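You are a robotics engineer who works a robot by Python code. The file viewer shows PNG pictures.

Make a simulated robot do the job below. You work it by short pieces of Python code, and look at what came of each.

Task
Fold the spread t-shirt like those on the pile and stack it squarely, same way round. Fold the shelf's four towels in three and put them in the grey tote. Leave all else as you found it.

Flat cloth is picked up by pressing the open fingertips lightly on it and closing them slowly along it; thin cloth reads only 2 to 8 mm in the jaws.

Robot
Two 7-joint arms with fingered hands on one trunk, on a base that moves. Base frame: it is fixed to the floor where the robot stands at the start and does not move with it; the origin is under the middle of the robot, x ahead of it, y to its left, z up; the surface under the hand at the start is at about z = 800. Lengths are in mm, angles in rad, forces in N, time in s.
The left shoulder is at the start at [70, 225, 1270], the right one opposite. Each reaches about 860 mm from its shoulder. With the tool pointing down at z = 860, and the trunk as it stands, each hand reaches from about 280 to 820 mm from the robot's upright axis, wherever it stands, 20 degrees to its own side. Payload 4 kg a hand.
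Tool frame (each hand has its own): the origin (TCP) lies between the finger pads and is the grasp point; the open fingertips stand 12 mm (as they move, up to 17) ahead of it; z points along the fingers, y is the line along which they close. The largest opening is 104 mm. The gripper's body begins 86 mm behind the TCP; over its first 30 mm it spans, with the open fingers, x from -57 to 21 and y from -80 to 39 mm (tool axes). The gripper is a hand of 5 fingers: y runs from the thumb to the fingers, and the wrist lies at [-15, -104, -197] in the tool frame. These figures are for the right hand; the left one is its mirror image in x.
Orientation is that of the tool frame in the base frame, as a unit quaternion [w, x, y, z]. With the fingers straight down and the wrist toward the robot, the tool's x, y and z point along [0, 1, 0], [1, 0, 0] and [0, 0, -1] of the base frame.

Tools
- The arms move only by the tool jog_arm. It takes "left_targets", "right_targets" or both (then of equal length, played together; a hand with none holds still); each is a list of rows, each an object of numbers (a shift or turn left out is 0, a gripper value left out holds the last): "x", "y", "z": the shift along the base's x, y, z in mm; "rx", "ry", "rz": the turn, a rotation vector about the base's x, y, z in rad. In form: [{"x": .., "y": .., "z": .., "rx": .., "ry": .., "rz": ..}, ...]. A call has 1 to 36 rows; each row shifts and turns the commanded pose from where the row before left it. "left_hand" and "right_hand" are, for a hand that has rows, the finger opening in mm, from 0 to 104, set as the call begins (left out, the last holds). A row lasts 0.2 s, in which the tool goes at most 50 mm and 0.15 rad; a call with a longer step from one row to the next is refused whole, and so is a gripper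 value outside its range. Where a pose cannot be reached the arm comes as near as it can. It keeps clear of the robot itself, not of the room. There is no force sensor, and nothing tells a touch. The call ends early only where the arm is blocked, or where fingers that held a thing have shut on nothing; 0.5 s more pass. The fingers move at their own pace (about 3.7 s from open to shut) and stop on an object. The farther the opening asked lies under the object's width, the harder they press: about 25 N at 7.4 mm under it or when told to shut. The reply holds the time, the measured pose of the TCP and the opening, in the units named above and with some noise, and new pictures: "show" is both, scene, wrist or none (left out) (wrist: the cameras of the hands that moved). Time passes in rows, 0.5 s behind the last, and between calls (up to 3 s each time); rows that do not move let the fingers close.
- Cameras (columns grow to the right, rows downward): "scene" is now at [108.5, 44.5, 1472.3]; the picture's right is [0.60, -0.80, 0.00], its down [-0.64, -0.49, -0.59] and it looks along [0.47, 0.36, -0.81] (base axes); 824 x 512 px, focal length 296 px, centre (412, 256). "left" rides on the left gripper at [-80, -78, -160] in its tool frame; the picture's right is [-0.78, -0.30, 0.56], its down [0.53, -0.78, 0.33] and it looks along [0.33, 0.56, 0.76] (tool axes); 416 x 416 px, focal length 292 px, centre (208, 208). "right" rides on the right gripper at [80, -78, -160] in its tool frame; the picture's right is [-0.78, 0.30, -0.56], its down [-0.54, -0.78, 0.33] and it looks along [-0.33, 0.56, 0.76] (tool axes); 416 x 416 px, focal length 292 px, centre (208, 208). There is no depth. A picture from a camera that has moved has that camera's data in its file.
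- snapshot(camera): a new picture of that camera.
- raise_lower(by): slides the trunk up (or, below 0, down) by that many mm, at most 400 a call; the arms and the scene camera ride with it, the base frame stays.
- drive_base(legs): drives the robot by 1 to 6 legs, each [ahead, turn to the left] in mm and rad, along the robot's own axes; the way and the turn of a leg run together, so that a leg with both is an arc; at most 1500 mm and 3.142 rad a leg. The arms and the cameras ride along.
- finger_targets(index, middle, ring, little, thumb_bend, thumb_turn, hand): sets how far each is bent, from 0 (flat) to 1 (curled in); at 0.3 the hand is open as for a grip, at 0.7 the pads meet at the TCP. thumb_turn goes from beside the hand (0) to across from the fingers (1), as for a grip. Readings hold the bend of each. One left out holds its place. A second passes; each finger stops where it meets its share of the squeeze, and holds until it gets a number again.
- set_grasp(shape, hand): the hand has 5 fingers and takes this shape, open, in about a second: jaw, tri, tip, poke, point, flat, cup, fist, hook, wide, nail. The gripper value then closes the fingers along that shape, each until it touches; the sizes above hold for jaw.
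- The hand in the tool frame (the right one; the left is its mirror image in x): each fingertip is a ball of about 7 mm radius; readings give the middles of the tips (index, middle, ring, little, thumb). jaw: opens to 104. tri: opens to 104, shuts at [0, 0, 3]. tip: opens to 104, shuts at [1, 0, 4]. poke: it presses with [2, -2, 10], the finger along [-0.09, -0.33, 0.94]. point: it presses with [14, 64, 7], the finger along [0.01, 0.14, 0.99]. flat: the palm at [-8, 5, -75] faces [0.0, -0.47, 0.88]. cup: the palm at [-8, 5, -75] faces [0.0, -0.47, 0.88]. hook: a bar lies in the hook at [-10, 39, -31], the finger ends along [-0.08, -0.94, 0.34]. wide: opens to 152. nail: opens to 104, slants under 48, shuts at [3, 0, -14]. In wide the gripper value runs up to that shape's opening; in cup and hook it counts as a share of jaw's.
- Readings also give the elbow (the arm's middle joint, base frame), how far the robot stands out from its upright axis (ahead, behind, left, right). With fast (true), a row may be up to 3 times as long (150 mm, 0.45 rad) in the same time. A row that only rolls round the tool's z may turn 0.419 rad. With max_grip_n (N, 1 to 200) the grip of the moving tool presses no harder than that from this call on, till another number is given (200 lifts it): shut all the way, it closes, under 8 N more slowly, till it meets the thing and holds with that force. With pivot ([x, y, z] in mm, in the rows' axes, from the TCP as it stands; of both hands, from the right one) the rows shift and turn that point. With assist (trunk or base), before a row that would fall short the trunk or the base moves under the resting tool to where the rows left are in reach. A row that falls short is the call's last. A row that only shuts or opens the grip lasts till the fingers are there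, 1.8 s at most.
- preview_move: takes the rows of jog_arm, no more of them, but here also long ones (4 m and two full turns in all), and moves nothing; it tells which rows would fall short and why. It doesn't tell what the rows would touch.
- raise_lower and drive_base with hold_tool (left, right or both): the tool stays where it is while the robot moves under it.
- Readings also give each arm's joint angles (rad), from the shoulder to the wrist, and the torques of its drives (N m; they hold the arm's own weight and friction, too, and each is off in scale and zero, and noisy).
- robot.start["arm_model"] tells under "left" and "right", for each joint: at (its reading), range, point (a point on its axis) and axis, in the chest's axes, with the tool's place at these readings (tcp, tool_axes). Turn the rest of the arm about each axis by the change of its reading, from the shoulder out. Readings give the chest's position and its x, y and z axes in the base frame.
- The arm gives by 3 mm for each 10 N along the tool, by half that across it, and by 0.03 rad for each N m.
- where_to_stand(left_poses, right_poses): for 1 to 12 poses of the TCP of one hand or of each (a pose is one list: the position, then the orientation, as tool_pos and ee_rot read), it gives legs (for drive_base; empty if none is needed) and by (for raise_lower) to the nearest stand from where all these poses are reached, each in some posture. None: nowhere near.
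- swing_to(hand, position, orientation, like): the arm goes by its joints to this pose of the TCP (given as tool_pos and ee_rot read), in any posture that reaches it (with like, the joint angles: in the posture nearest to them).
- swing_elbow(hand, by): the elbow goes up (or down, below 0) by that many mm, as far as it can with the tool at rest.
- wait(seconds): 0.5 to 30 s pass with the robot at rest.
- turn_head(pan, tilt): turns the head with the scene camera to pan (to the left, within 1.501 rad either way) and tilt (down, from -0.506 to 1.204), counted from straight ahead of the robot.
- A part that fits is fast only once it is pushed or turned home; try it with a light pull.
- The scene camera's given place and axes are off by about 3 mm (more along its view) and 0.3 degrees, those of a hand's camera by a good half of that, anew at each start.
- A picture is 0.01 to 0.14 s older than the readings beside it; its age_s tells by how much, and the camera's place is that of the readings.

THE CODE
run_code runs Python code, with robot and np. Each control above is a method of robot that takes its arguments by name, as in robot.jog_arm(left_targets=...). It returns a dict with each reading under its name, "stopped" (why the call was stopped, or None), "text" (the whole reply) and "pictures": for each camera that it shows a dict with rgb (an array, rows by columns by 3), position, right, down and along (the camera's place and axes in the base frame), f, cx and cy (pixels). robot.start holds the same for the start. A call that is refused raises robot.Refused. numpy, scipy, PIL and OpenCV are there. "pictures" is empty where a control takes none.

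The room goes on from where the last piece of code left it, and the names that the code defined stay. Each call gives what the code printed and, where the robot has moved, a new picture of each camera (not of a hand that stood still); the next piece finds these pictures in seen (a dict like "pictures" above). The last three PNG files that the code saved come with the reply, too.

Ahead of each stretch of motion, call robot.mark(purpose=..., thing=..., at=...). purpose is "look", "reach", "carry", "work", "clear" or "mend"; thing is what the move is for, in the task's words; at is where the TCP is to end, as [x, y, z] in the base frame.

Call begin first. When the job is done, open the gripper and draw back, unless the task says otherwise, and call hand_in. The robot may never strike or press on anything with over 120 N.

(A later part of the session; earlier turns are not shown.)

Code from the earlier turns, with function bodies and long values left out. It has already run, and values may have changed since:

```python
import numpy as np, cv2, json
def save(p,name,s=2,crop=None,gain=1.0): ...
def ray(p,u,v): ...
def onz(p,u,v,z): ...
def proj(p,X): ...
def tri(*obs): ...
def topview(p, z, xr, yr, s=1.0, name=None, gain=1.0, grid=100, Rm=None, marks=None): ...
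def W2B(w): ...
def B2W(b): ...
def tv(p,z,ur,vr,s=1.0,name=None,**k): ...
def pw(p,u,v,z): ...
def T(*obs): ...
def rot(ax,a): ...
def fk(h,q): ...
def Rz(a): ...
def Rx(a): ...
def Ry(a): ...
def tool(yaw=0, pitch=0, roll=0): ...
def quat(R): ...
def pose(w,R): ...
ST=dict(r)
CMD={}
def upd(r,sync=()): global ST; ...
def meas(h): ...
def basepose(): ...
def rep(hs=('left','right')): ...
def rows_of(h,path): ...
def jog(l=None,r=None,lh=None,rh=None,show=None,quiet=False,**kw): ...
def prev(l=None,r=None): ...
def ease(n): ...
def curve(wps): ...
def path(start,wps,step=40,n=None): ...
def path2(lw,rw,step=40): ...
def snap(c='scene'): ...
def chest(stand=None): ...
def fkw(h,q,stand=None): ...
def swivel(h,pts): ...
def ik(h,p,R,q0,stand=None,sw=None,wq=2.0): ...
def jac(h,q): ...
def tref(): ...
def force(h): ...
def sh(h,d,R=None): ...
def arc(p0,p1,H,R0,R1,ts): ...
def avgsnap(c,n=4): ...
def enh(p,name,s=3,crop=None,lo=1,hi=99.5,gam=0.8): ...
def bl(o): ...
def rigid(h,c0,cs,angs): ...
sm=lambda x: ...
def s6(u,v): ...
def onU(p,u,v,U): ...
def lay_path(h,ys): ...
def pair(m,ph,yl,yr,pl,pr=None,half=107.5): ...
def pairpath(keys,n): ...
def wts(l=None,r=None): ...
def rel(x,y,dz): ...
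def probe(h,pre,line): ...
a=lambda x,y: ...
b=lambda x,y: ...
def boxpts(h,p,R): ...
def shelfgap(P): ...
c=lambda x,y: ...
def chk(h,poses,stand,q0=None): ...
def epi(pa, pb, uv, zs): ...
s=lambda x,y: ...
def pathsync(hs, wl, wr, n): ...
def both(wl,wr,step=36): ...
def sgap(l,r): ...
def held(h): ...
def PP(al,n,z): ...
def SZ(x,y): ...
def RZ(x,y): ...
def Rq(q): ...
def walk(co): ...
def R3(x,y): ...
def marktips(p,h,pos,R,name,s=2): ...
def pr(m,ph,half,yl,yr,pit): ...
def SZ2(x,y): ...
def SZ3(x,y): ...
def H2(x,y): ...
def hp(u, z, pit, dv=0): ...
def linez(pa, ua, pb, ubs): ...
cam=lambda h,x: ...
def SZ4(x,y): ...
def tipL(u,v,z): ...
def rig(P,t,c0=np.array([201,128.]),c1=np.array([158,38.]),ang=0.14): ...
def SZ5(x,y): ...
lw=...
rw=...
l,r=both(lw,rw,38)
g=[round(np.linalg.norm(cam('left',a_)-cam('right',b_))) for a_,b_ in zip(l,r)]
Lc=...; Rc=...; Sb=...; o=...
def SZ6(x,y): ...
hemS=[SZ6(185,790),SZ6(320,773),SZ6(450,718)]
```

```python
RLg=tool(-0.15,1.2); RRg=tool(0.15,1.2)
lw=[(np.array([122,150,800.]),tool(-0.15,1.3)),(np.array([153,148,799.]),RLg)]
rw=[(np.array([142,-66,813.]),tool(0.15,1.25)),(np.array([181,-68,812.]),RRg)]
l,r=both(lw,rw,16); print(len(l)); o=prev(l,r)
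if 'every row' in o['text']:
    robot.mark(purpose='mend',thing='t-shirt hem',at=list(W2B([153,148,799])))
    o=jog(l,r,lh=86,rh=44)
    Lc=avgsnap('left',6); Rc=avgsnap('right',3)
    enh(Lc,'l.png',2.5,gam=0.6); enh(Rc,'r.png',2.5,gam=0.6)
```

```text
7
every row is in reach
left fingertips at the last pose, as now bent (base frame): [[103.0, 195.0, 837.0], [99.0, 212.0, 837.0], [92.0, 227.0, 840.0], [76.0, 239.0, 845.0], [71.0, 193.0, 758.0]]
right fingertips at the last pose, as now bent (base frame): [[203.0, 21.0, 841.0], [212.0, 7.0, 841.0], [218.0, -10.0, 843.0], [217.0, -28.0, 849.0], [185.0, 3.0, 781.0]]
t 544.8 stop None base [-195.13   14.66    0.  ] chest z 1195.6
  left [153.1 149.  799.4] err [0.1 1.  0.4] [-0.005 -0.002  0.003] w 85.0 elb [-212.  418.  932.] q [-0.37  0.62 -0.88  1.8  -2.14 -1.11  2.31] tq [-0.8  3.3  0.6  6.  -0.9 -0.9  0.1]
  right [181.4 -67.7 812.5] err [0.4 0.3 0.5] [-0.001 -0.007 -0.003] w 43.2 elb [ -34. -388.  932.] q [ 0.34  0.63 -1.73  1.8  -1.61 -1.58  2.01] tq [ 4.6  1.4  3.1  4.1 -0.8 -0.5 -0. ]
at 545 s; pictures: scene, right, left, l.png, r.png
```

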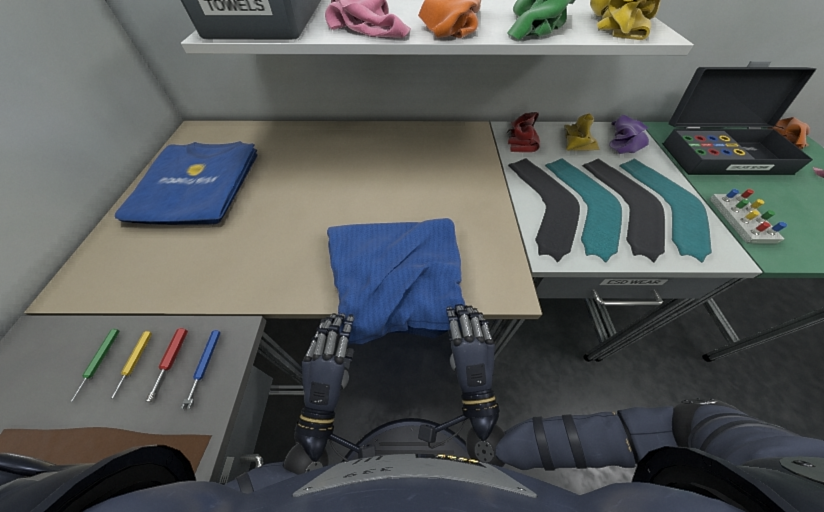

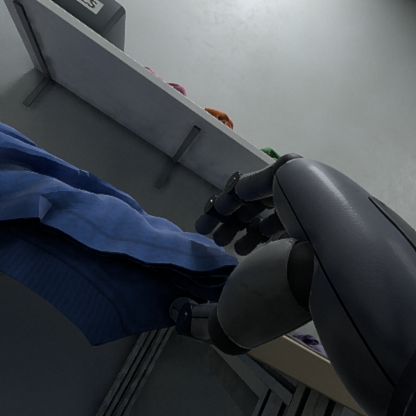

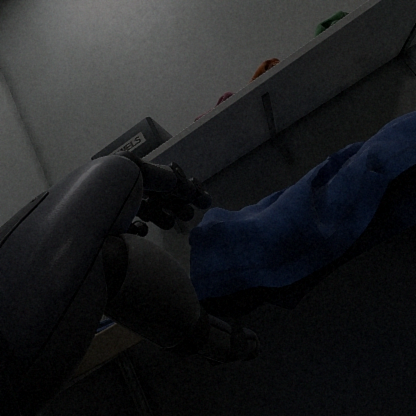

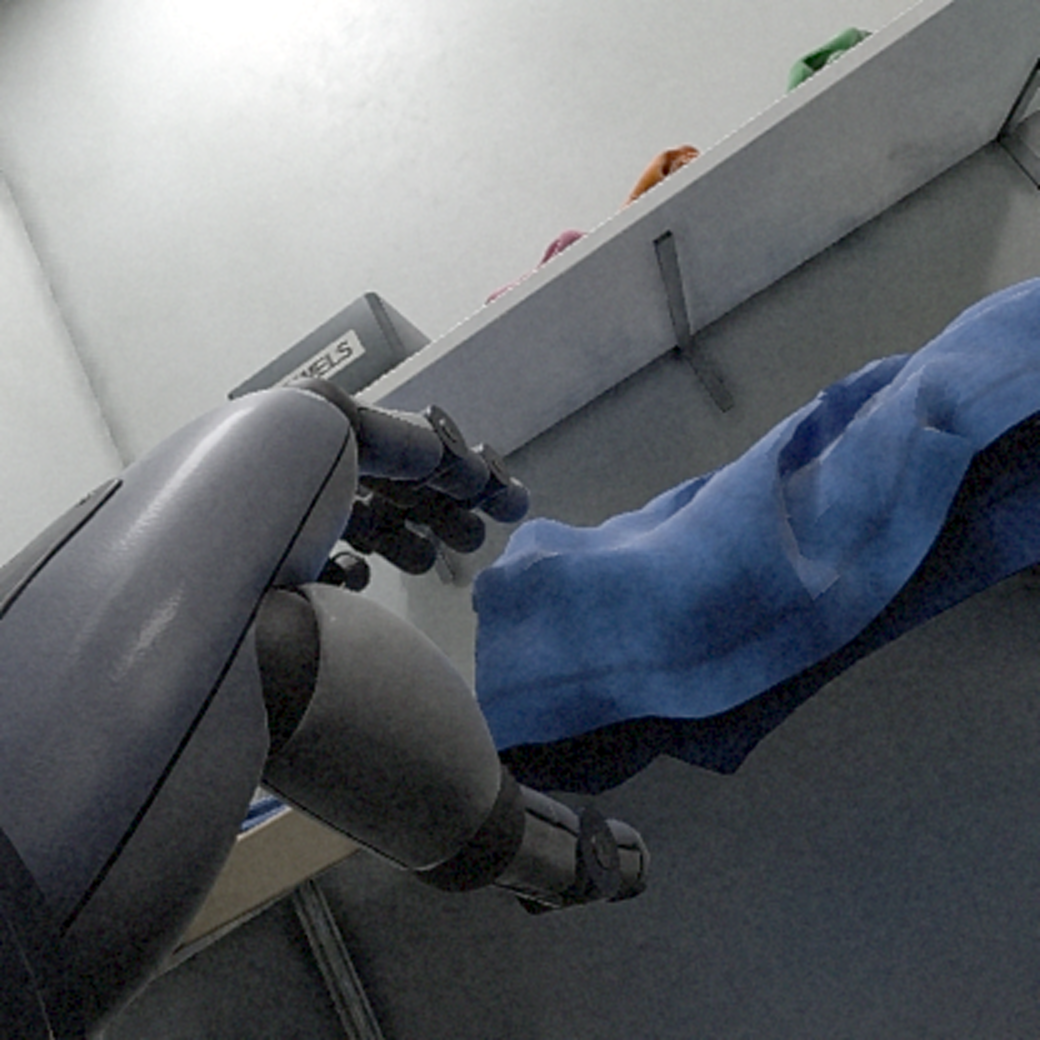

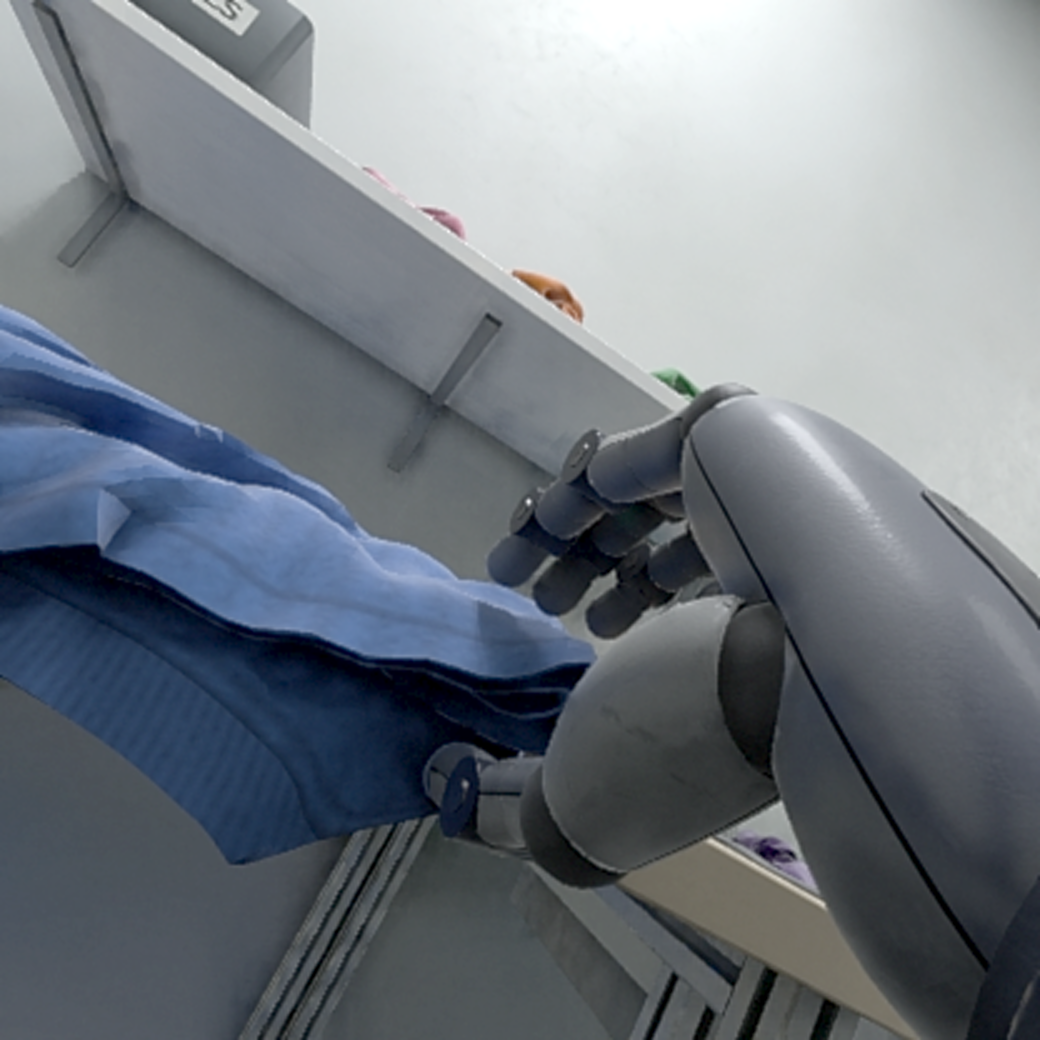

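```python
l=path('left',[(np.array([162,148,799.]),RLg)],n=2); l=l+[l[-1]]*2
o=jog(l,[CMD['right']]*4,lh=0,rh=0,quiet=True)
o=jog([CMD['left']]*2,[CMD['right']]*2,lh=0,rh=0)
print(held('left'),held('right'),ST['left_fingertips'],ST['right_fingertips'])
lw=[(np.array([166,148,830.]),RLg),(np.array([185,150,872.]),tool(-0.15,1.1))]
rw=[(np.array([183,-68,836.]),RRg),(np.array([205,-66,872.]),tool(0.15,1.1))]
l,r=both(lw,rw,18); o=prev(l,r)
if 'every row' in o['text'] and held('left') and held('right'):
    o=jog(l,r); print(held('left'),held('right'))
Lc=avgsnap('left',6); Rc=avgsnap('right',3)
enh(Lc,'l.png',2,gam=0.6); enh(Rc,'r.png',2,gam=0.6)
```

```text
t 547.2 stop None base [-195.13   14.66    0.  ] chest z 1195.6
  left [161.9 148.6 799.6] err [-0.1  0.6  0.6] [-0.005 -0.002  0.003] w 25.8 elb [-208.  417.  929.] q [-0.35  0.61 -0.87  1.8  -2.13 -1.09  2.31] tq [-0.2  3.3  0.6  6.2 -0.7 -0.8  0. ]
  right [181.3 -67.3 812.6] err [0.3 0.7 0.6] [-0.002 -0.008 -0.001] w 0.0 elb [ -34. -388.  932.] q [ 0.34  0.63 -1.74  1.8  -1.61 -1.58  2.01] tq [ 4.6  2.5  3.   3.6 -0.6 -0.4 -0.1]
True True [[-5.8, 18.5, 4.0], [11.3, 17.7, 4.4], [27.8, 17.8, 0.1], [42.9, 11.8, -11.7], [0.0, -21.8, 2.5]] [[3.8, 6.0, 4.6], [-10.6, 6.7, 5.9], [-28.5, 0.1, 1.0], [-43.5, 1.8, -12.4], [-1.0, -9.4, 3.9]]
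every row is in reach
left fingertips at the last pose, as now bent (base frame): [[124.0, 208.0, 885.0], [120.0, 224.0, 885.0], [112.0, 239.0, 887.0], [95.0, 251.0, 886.0], [106.0, 209.0, 853.0]]
right fingertips at the last pose, as now bent (base frame): [[217.0, 28.0, 875.0], [229.0, 13.0, 876.0], [229.0, -5.0, 873.0], [229.0, -23.0, 880.0], [214.0, 18.0, 862.0]]
t 549.2 stop None base [-195.13   14.66    0.  ] chest z 1195.6
  left [184.7 150.7 872.2] err [-0.3  0.7  0.2] [-0.004 -0.005  0.002] w 0.0 elb [-221.  433.  946.] q [-0.43  0.67 -0.73  2.14 -1.85 -0.84  2.01] tq [ 0.8  3.4  0.9  6.9 -0.9 -0.6  0. ]
  right [204.7 -65.9 872.8] err [-0.3  0.1  0.8] [ 0.001 -0.006 -0.   ] w 0.0 elb [ -22. -412.  954.] q [ 0.4   0.72 -1.66  2.08 -1.43 -1.46  1.82] tq [ 5.3  2.7  3.3  4.  -1.  -0.4 -0. ]
True True
at 549 s; pictures: scene, right, left, l.png, r.png
```

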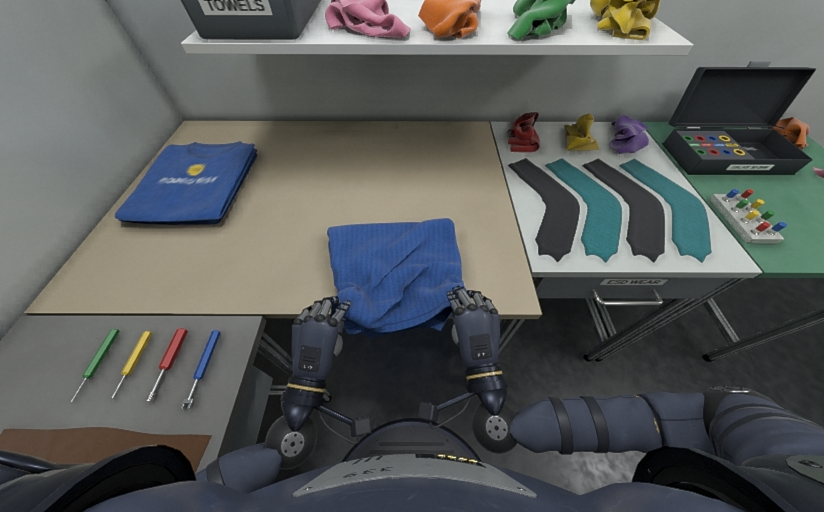

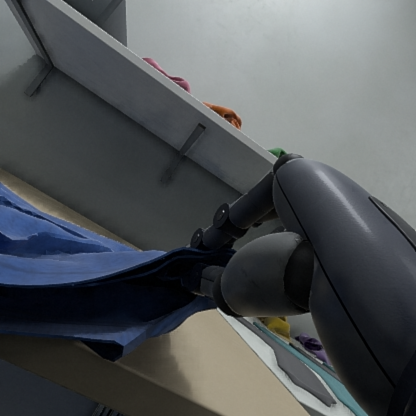

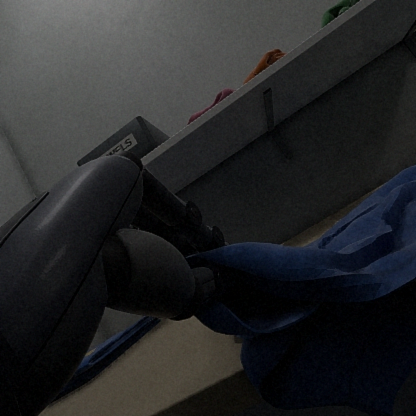

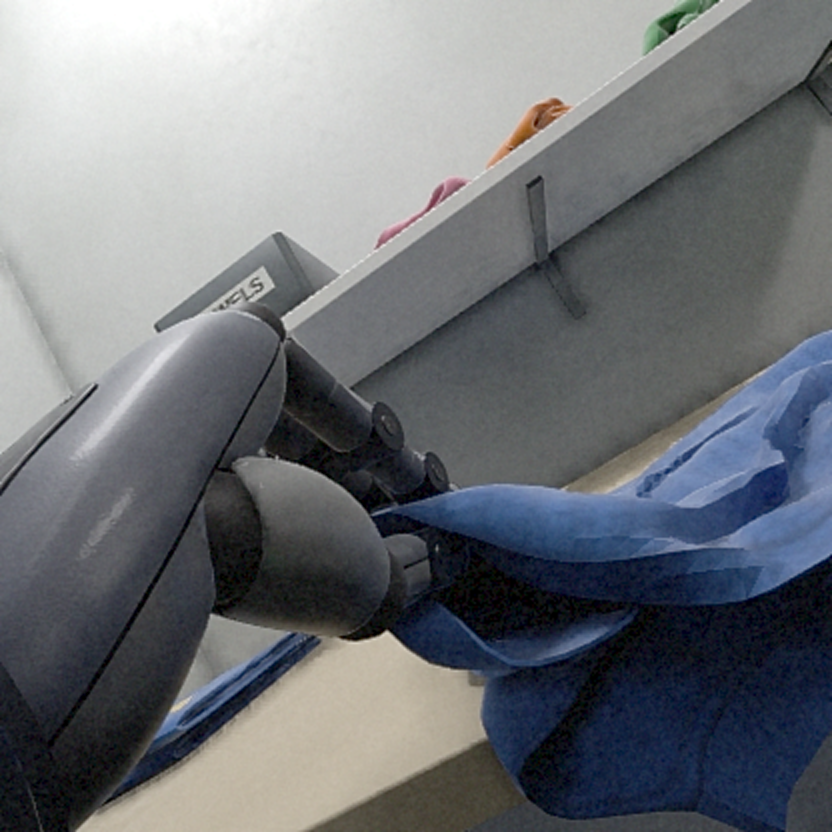

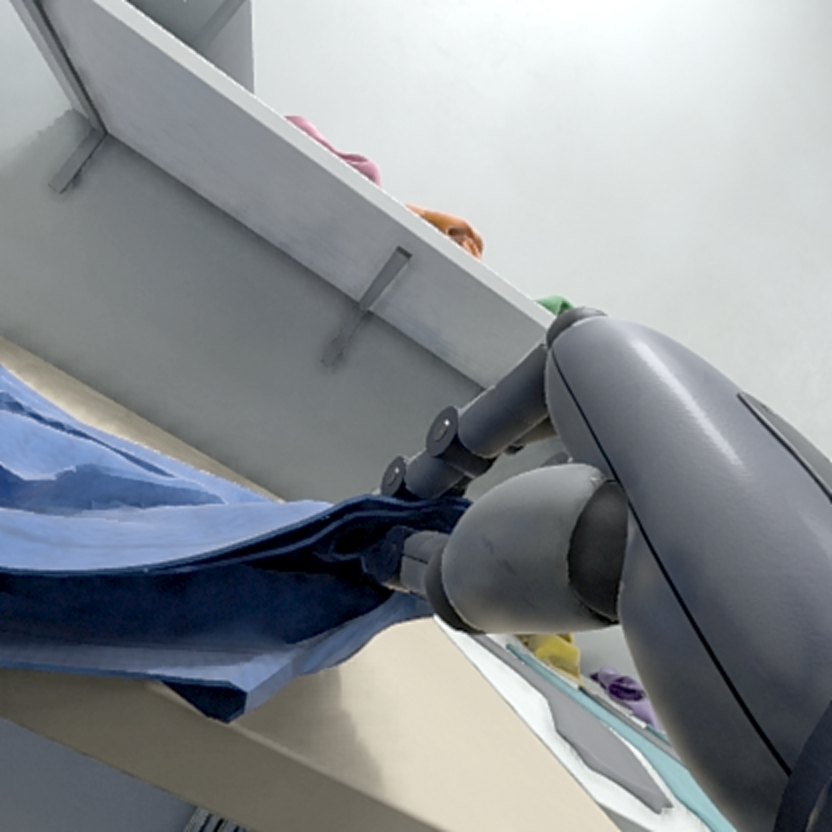

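```python
Rc=avgsnap('right',6); enh(Rc,'r.png',7,crop=(90,220,260,380),gam=0.5); Lc=avgsnap('left',10); enh(Lc,'l.png',6,crop=(170,210,380,416),gam=0.5)
print(ST['left_fingertips'],ST['right_fingertips'])
```

```text
[[-6.2, 4.3, 4.7], [10.9, 4.0, 5.2], [26.7, 0.0, -0.7], [41.2, 1.7, -12.5], [0.0, -10.6, 4.3]] [[6.9, 4.8, 5.0], [-5.5, 6.6, 6.7], [-28.5, 0.1, 1.0], [-43.5, 1.8, -12.4], [-0.4, -9.0, 3.1]]
at 549 s; pictures: r.png, l.png
```

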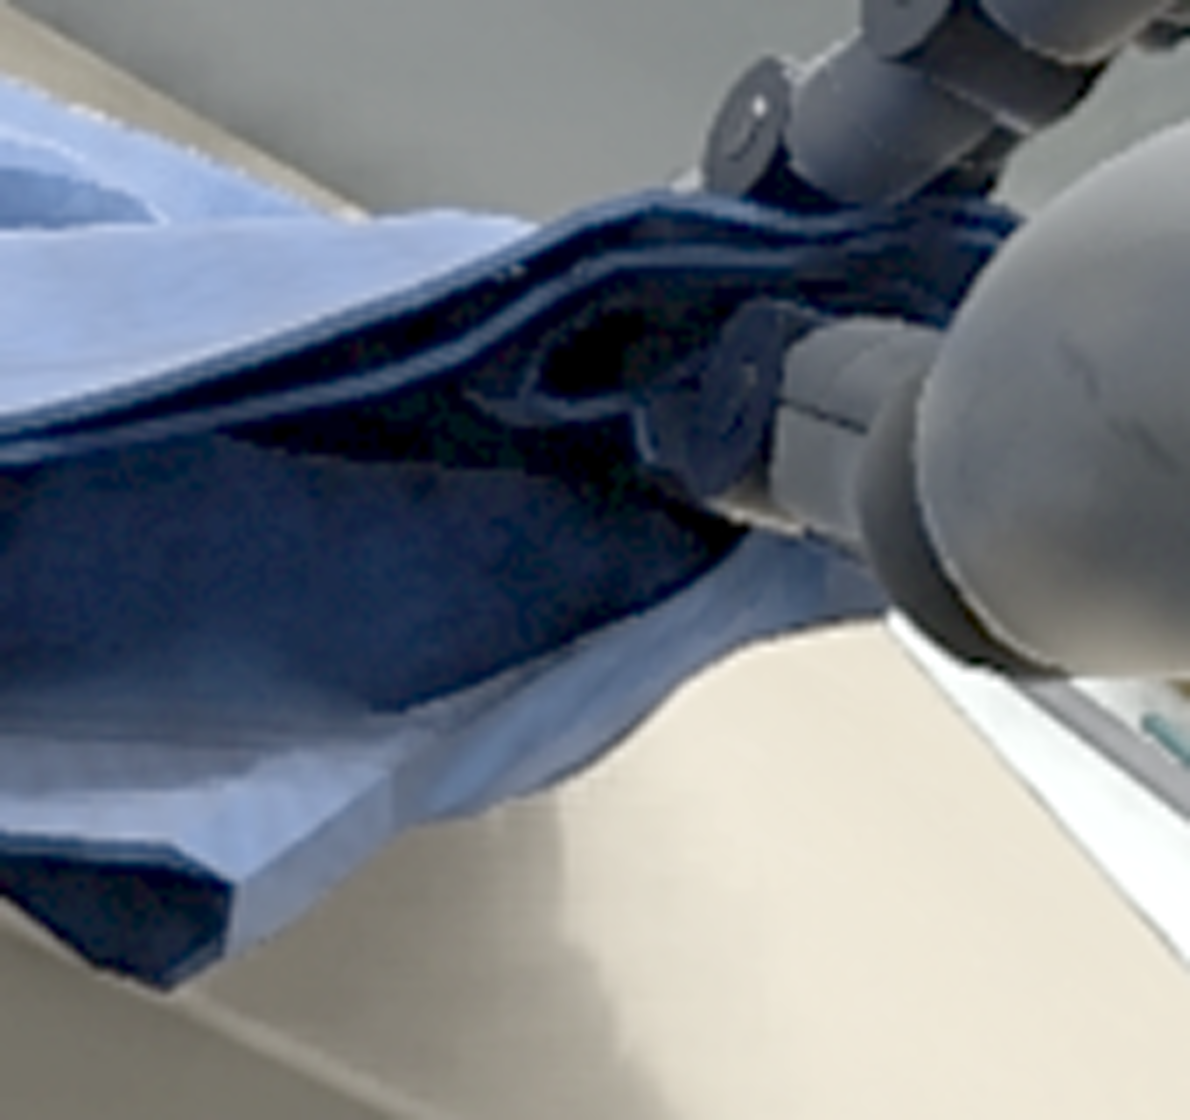

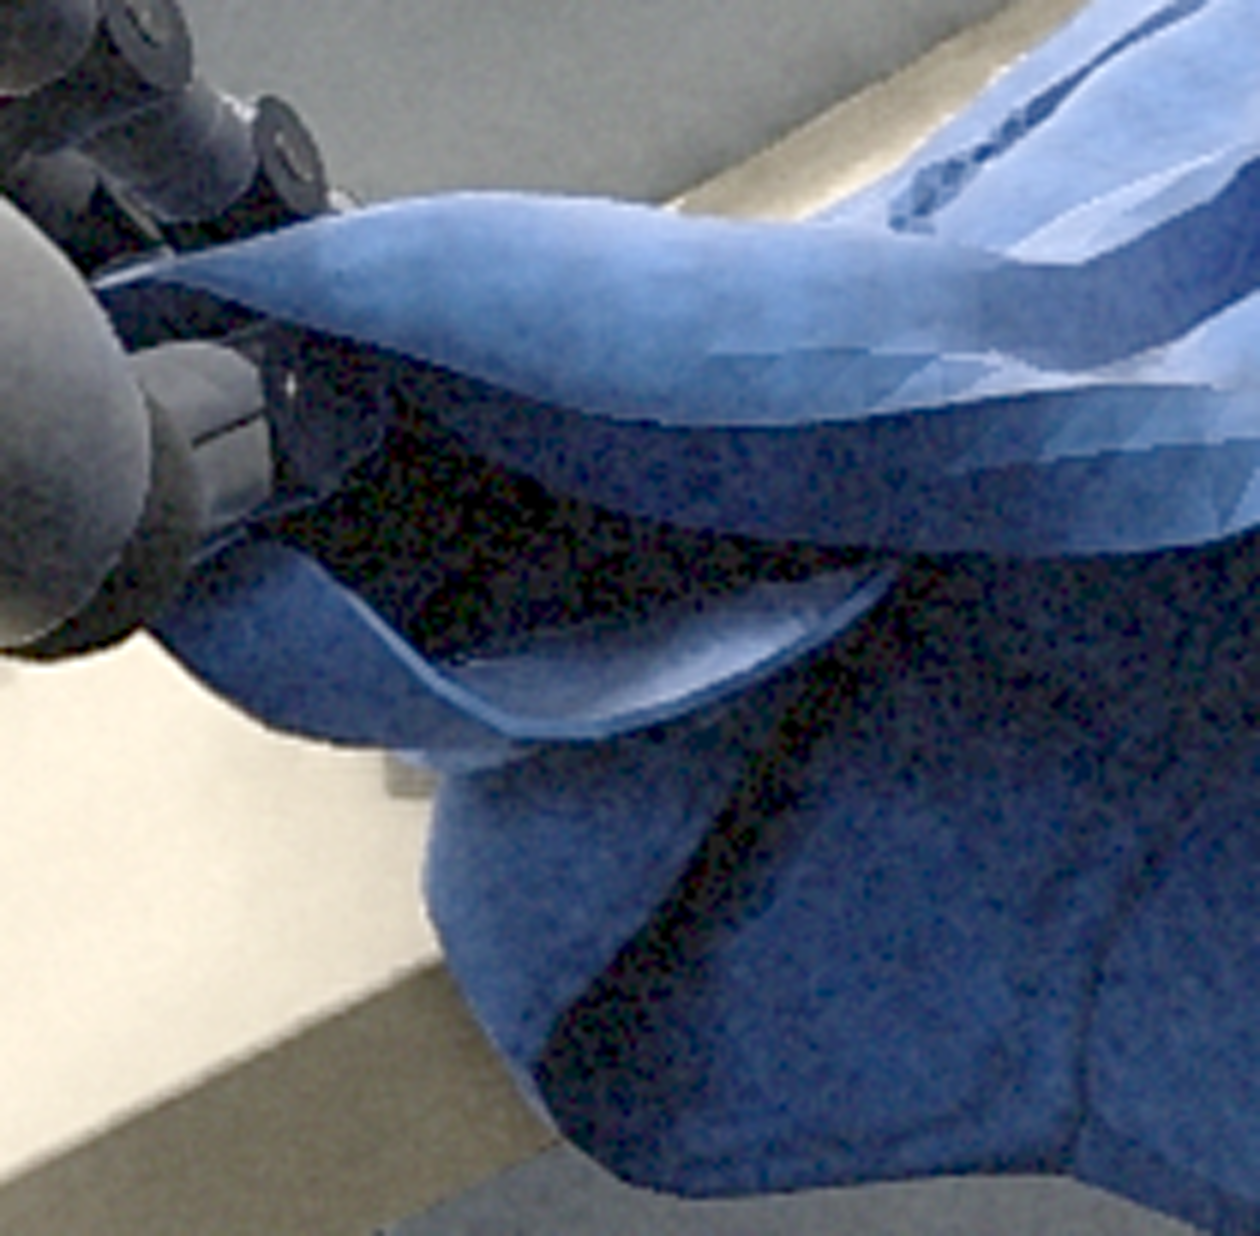

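```python
lw=[(np.array([170,148,846.]),RLg)]
rw=[(np.array([190,-67,842.]),RRg),(np.array([182,-68,820.]),RRg)]
l,r=both([(np.array([178,149,860.]),tool(-0.15,1.15)),lw[0]],rw,18)
o=jog(l,r,quiet=True)
r=[CMD['right']]*3+path('right',[(np.array([167,-68,820.]),RRg)],n=3)
o=jog(None,r,rh=22)
Rc=avgsnap('right',5); enh(Rc,'r.png',5,crop=(40,200,280,390),gam=0.5)
```

```text
t 553.3 stop None base [-195.13   14.66    0.  ] chest z 1195.9
  right [166.8 -67.6 820. ] err [-0.2  0.4  0. ] [ 0.003 -0.    -0.   ] w 24.2 elb [ -41. -394.  933.] q [ 0.31  0.65 -1.74  1.84 -1.64 -1.59  1.99] tq [ 4.7  2.1  3.   4.3 -0.8 -0.4 -0.1]
at 553 s; pictures: scene, right, left, r.png
```

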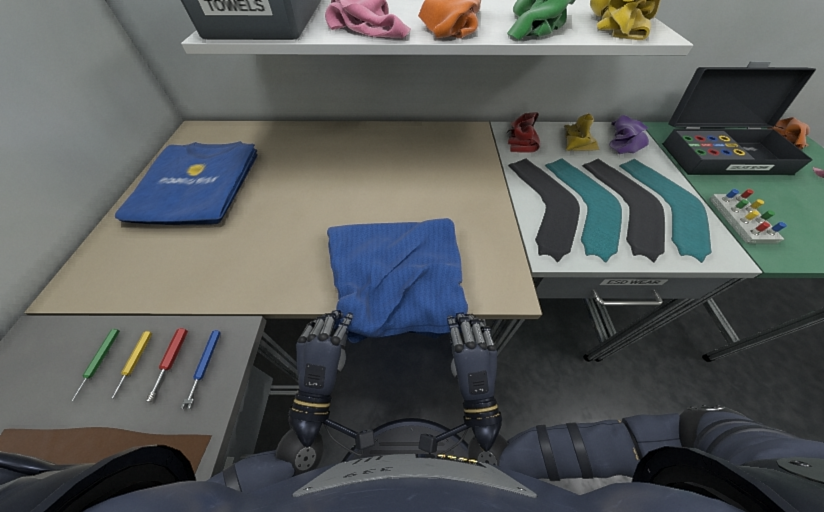

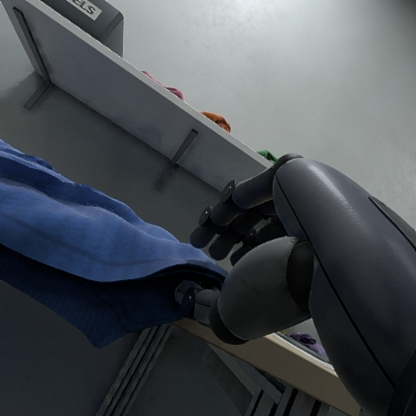

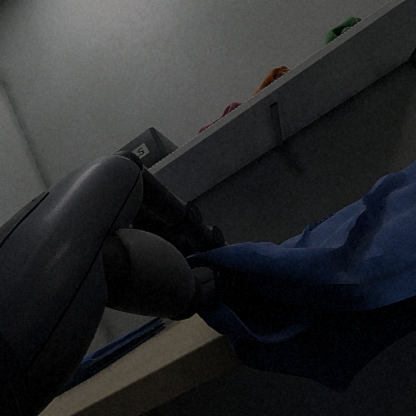

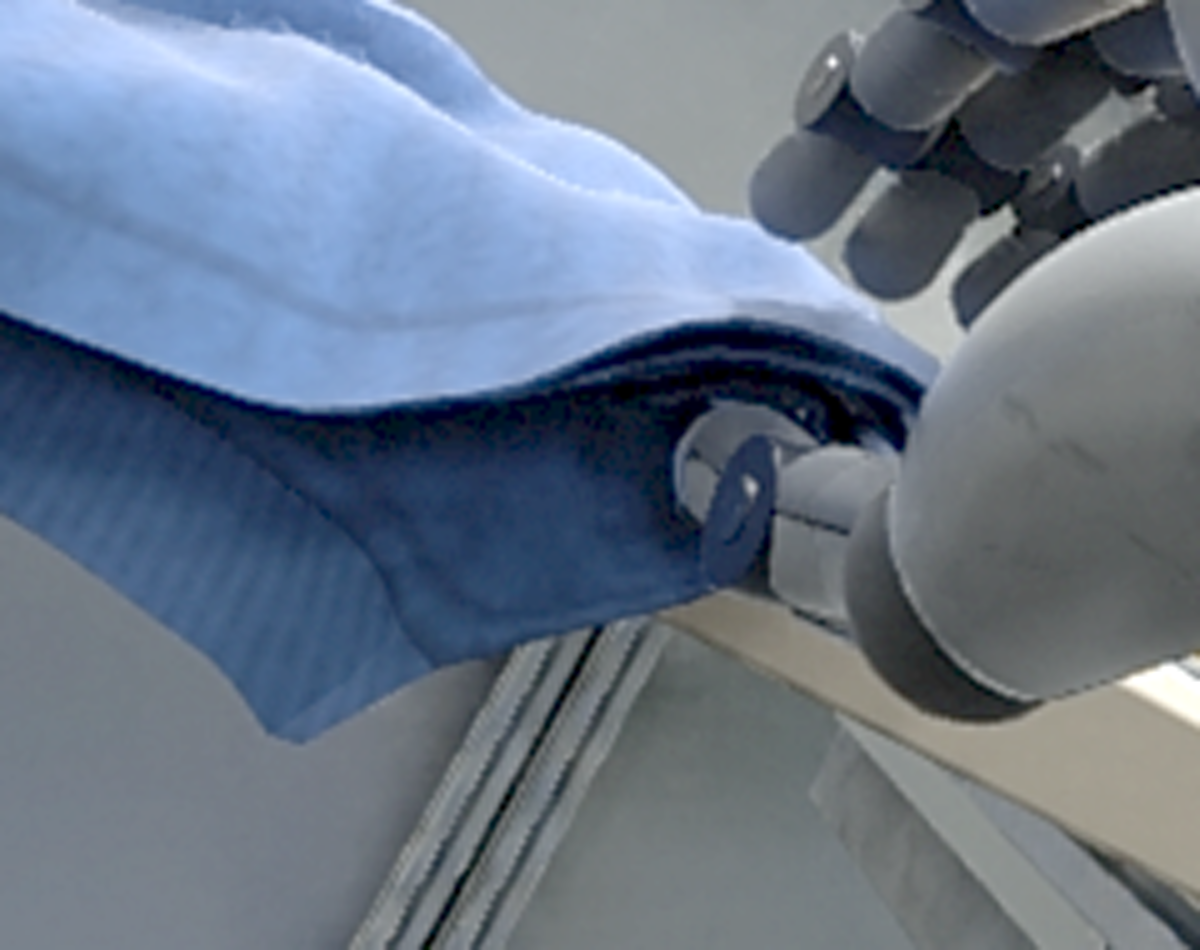

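```python
o=jog(None,[(np.array([171,-68,820.]),RRg)],rh=0,quiet=True)
o=jog(None,[CMD['right']],rh=0,quiet=True)
print(held('right'),ST['right_fingertips'])
lw=[(np.array([174,148,866.]),tool(-0.15,1.15)),(np.array([205,152,915.]),tool(-0.15,1.05))]
rw=[(np.array([177,-68,856.]),tool(0.15,1.15)),(np.array([218,-66,915.]),tool(0.15,1.05))]
l,r=both(lw,rw,22); o=prev(l,r)
if 'every row' in o['text'] and held('left') and held('right'):
    o=jog(l,r); print(held('left'),held('right'))
Lc=avgsnap('left',6); Rc=avgsnap('right',3)
enh(Lc,'l.png',2,gam=0.6); enh(Rc,'r.png',2,gam=0.6)
```

```text
True [[7.1, 3.8, 5.1], [-11.2, 3.4, 6.3], [-28.6, 0.3, 0.5], [-43.0, 1.2, -11.7], [0.3, -12.9, 3.6]]
every row is in reach
left fingertips at the last pose, as now bent (base frame): [[138.0, 215.0, 917.0], [131.0, 235.0, 916.0], [123.0, 247.0, 915.0], [110.0, 259.0, 923.0], [128.0, 220.0, 904.0]]
right fingertips at the last pose, as now bent (base frame): [[228.0, 34.0, 916.0], [237.0, 18.0, 916.0], [241.0, 0.0, 915.0], [241.0, -18.0, 922.0], [225.0, 23.0, 904.0]]
t 557.0 stop None base [-195.13   14.66    0.  ] chest z 1195.9
  left [205.1 152.5 915.5] err [0.1 0.5 0.5] [-0.004 -0.001 -0.002] w 0.0 elb [-223.  429.  944.] q [-0.43  0.65 -0.62  2.3  -1.57 -0.7   1.74] tq [ 0.8  3.   1.4  7.6 -0.7 -0.2 -0. ]
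  right [218.7 -65.6 916. ] err [0.7 0.4 1. ] [ 0.005 -0.007  0.001] w 0.0 elb [ -10. -421.  967.] q [ 0.46  0.75 -1.61  2.24 -1.29 -1.43  1.69] tq [ 5.5  2.   4.   4.  -1.  -0.2  0. ]
True True
at 558 s; pictures: scene, right, left, l.png, r.png
```

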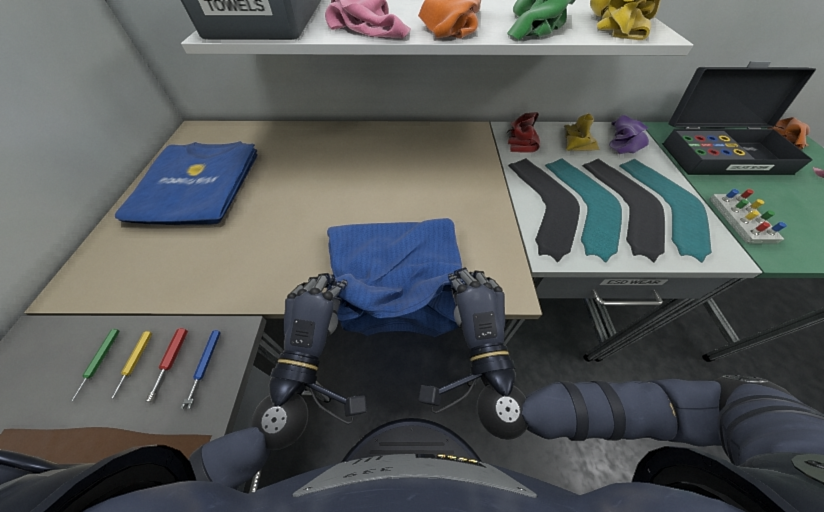

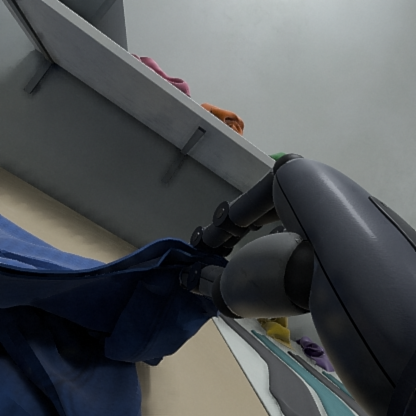

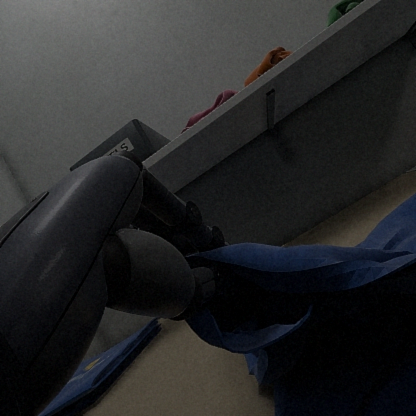

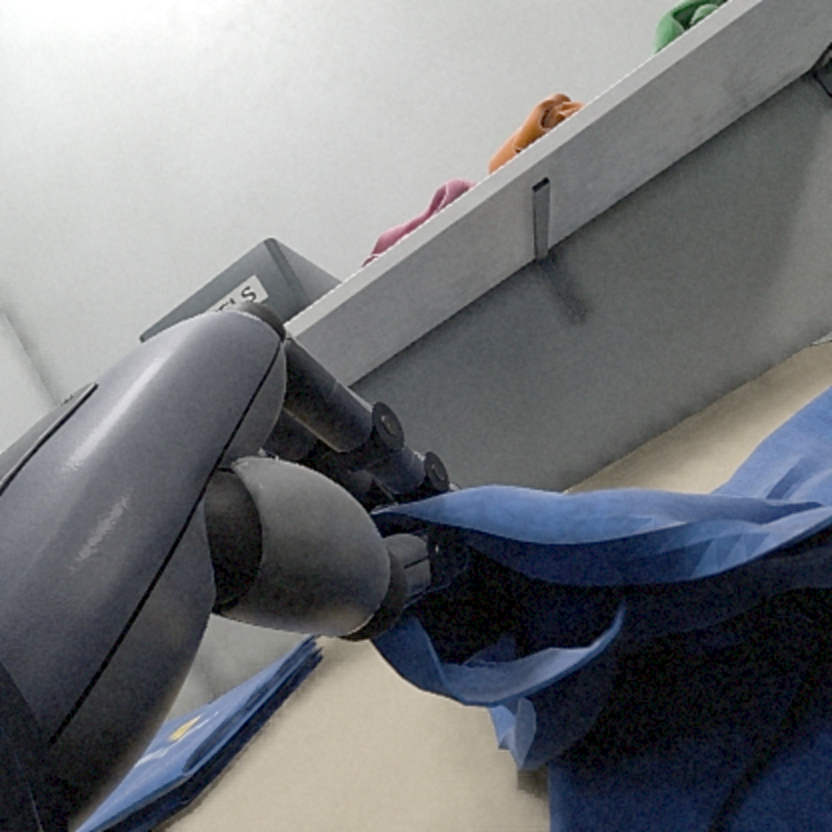

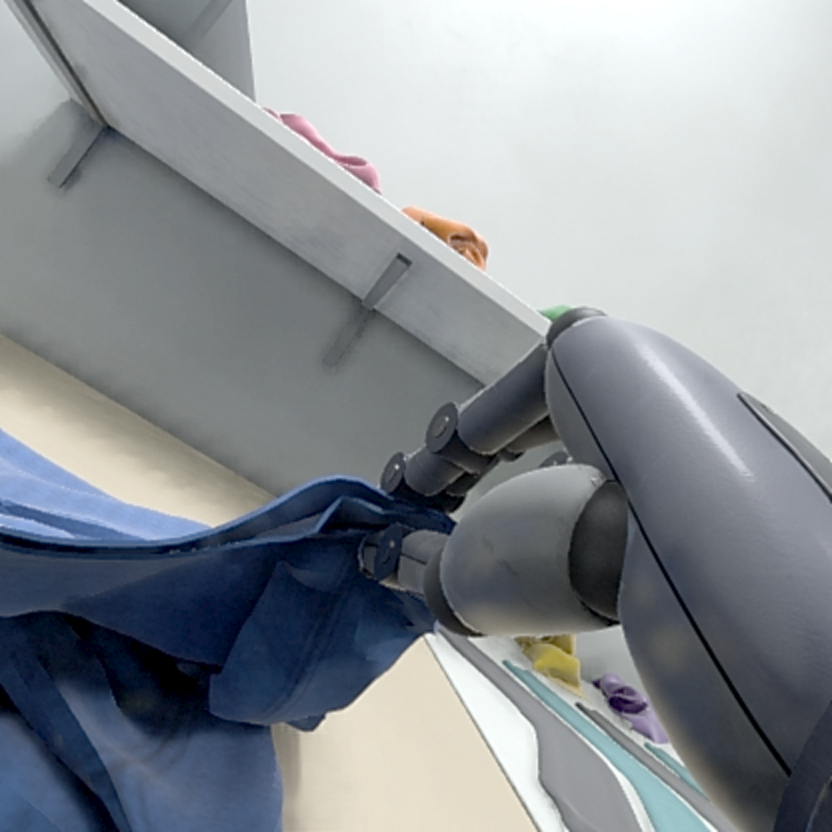

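```python
def hq(u,v,z,pit,yl=-0.15,yr=0.15,half=110,ph=0.0): return pair((u,v,z),ph,yl,yr,pit,half=half)
W=[hq(275,46,1020,0.95),hq(360,50,1095,0.9),hq(450,55,1118,0.9),hq(545,60,1075,0.9)]
l,r=both([w[0] for w in W],[w[1] for w in W],40); g=sgap(l,r); print(len(l),min(g)); o=prev(l,r)
if 'every row' in o['text'] and min(g)>25:
    robot.mark(purpose='mend',thing='t-shirt hem',at=list(W2B([765,175,835])))
    o=jog(l,r); print(held('left'),held('right'))
    o=robot.drive_base(legs=[[200,0]],hold_tool='both'); upd(o,('left','right')); rep(); print(held('left'),held('right'))
    Sb=avgsnap('scene',3); save(Sb,'s.png',2)
```

```text
13 86
every row is in reach
left fingertips at the last pose, as now bent (base frame): [[444.0, 364.0, 1076.0], [437.0, 384.0, 1075.0], [429.0, 395.0, 1076.0], [418.0, 408.0, 1085.0], [432.0, 368.0, 1064.0]]
right fingertips at the last pose, as now bent (base frame): [[524.0, 176.0, 1077.0], [531.0, 165.0, 1075.0], [536.0, 142.0, 1076.0], [537.0, 125.0, 1084.0], [520.0, 166.0, 1067.0]]
t 561.0 stop None base [-195.13   14.66    0.  ] chest z 1195.7
  left [ 545.6  170.7 1075.3] err [0.6 0.7 0.3] [-0.002 -0.002  0.001] w 0.0 elb [ 96. 380. 992.] q [ 0.77  0.47 -0.61  1.66 -0.04 -0.68  0.77] tq [14.8  2.1  5.6  5.3 -0.7  0.8  0. ]
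  right [ 545.7  -49.7 1075.3] err [0.7 0.3 0.3] [-0.002 -0.006  0.001] w 0.0 elb [ 149. -344. 1064.] q [ 1.09  0.48 -1.14  1.6  -0.23 -0.87  1.3 ] tq [13.1 -0.1  7.8  2.6 -0.8  0.3 -0.1]
True True
t 565.7 stop None base [ 4.87 18.24  0.  ] chest z 1196.6
  left [ 539.9  168.8 1075.8] err [0. 0. 0.] [0. 0. 0.] w 0.0 elb [179. 439. 956.] q [ 0.35  0.68 -0.52  2.41 -0.18 -1.04  0.87] tq [ 9.   3.8  4.2  4.1 -0.9  0.7  0. ]
  right [ 539.4  -51.5 1075.7] err [0. 0. 0.] [0. 0. 0.] w 0.0 elb [ 291. -396. 1034.] q [ 0.91  0.65 -1.2   2.34 -0.35 -1.39  1.26] tq [ 9.9  0.6  6.5  2.  -0.9  0.4 -0.1]
True True
at 566 s; pictures: scene, right, left, s.png
```

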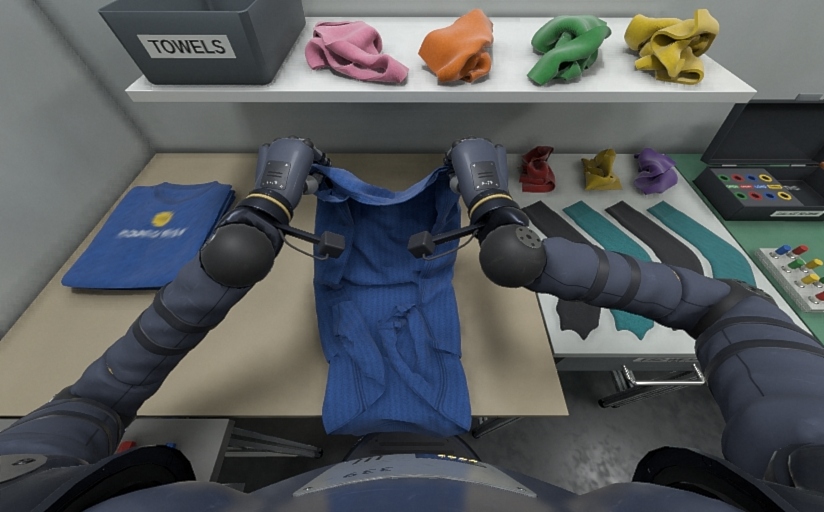

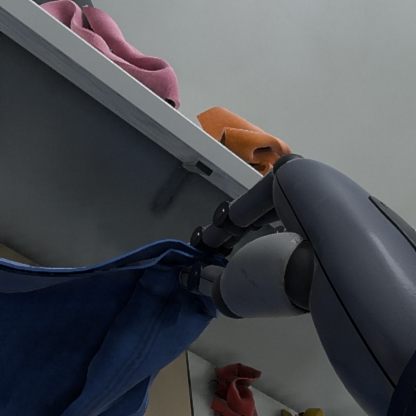

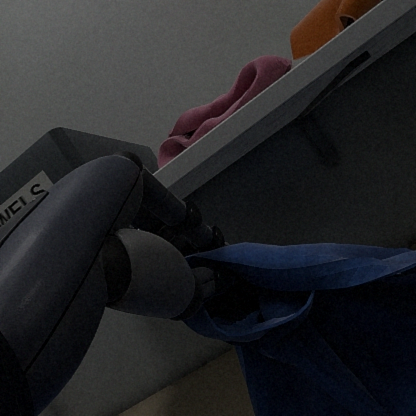

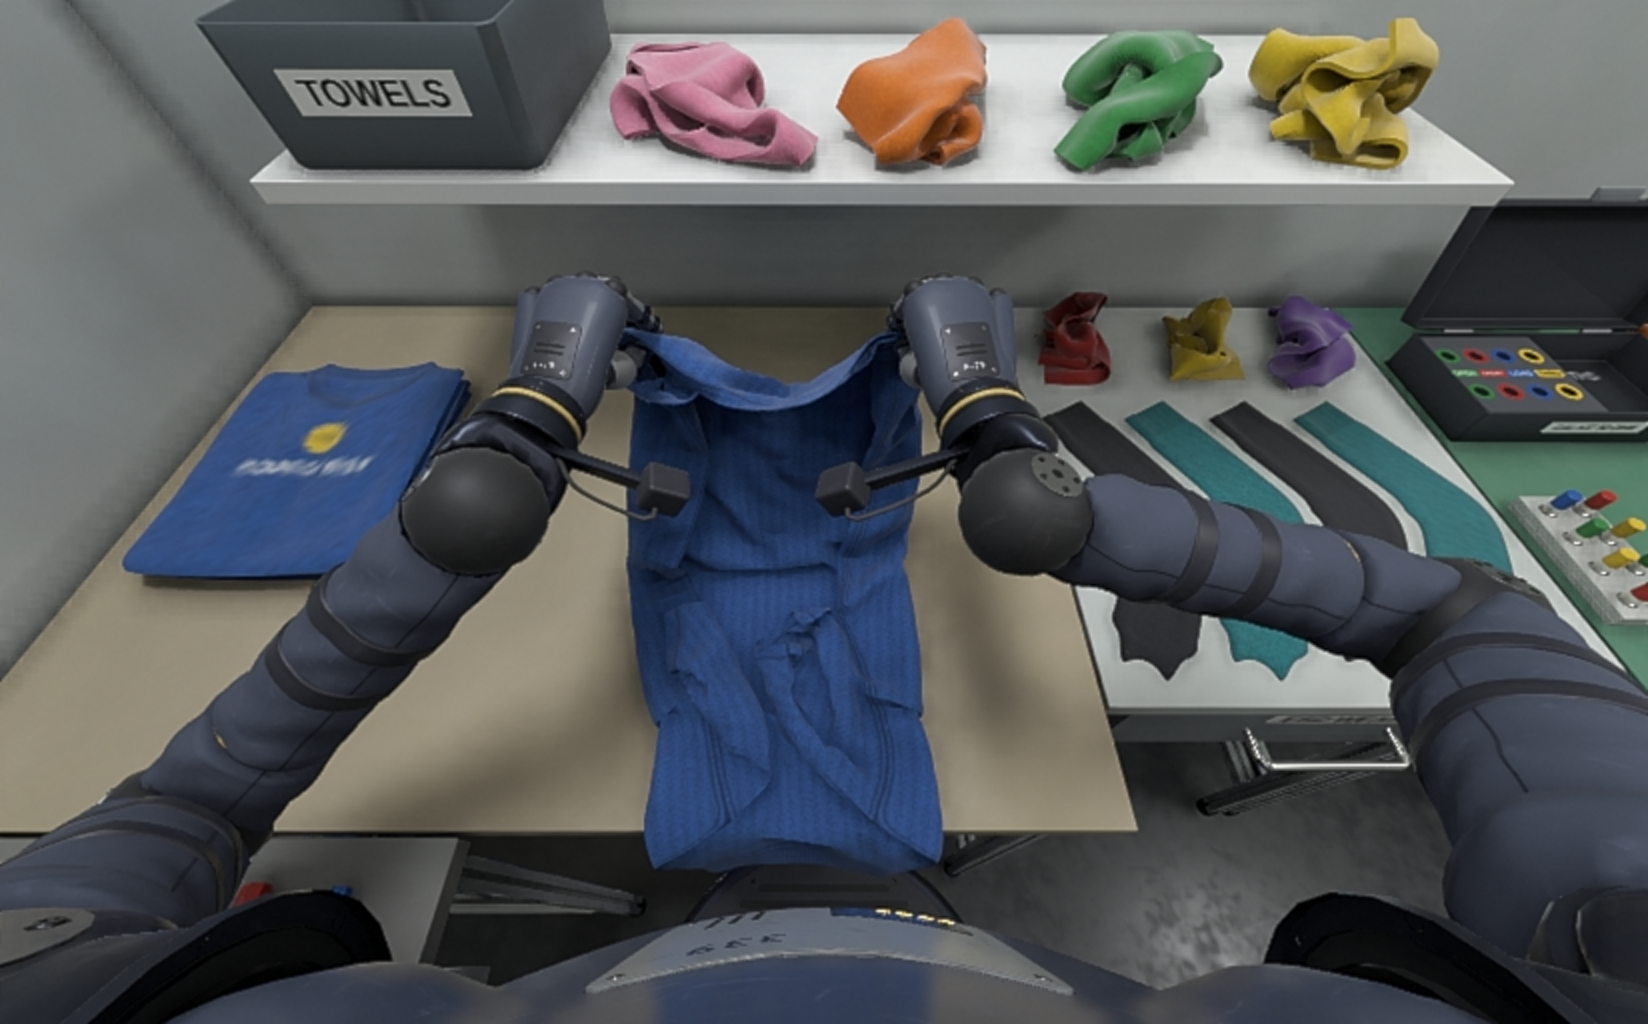

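```python
W=[hq(598,62,1018,0.9,half=114),hq(685,66,935,0.7,half=118),hq(745,70,862,0.4,half=120),hq(772,70,828,0.2,half=120)]
l,r=both([w[0] for w in W],[w[1] for w in W],32); g=sgap(l,r); print(len(l),g); o=prev(l,r)
if 'every row' in o['text'] and min(g)>20:
    o=jog(l,r); print(held('left'),held('right'))
    Sb=avgsnap('scene',4); tv(Sb,805,(150,850),(-150,320),1.6,'tv.png',grid=50,gain=1.6)
    Lc=avgsnap('left',6); Rc=avgsnap('right',3); enh(Lc,'l.png',2); enh(Rc,'r.png',2)
```

```text
13 [87, 75, 63, 65, 66, 80, 89, 104, 110, 107, 111, 115, 116]
every row is in reach
left fingertips at the last pose, as now bent (base frame): [[645.0, 470.0, 824.0], [638.0, 490.0, 825.0], [631.0, 501.0, 828.0], [627.0, 516.0, 840.0], [628.0, 473.0, 822.0]]
right fingertips at the last pose, as now bent (base frame): [[733.0, 263.0, 824.0], [739.0, 251.0, 823.0], [746.0, 230.0, 828.0], [752.0, 217.0, 840.0], [725.0, 251.0, 822.0]]
t 569.2 stop None base [ 4.87 18.24  0.  ] chest z 1196.4
  left [772.2 189.8 828.6] err [ 0.2 -0.2  0.6] [-0.     0.002 -0.003] w 0.0 elb [ 343.  330. 1031.] q [ 0.99  0.32 -0.93  0.88  0.61 -0.7   0.37] tq [17.9  2.   4.4  4.7 -0.4  0.8  0. ]
  right [773.  -50.  828.4] err [ 1.  -0.   0.4] [-0.002 -0.001  0.001] w 0.0 elb [ 376. -242. 1071.] q [ 1.17  0.16 -1.38  0.76  0.64 -0.65  0.78] tq [14.9 -0.5  5.2  2.  -0.4  0.7 -0. ]
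True True
at 570 s; pictures: scene, right, left, tv.png, l.png, r.png
```

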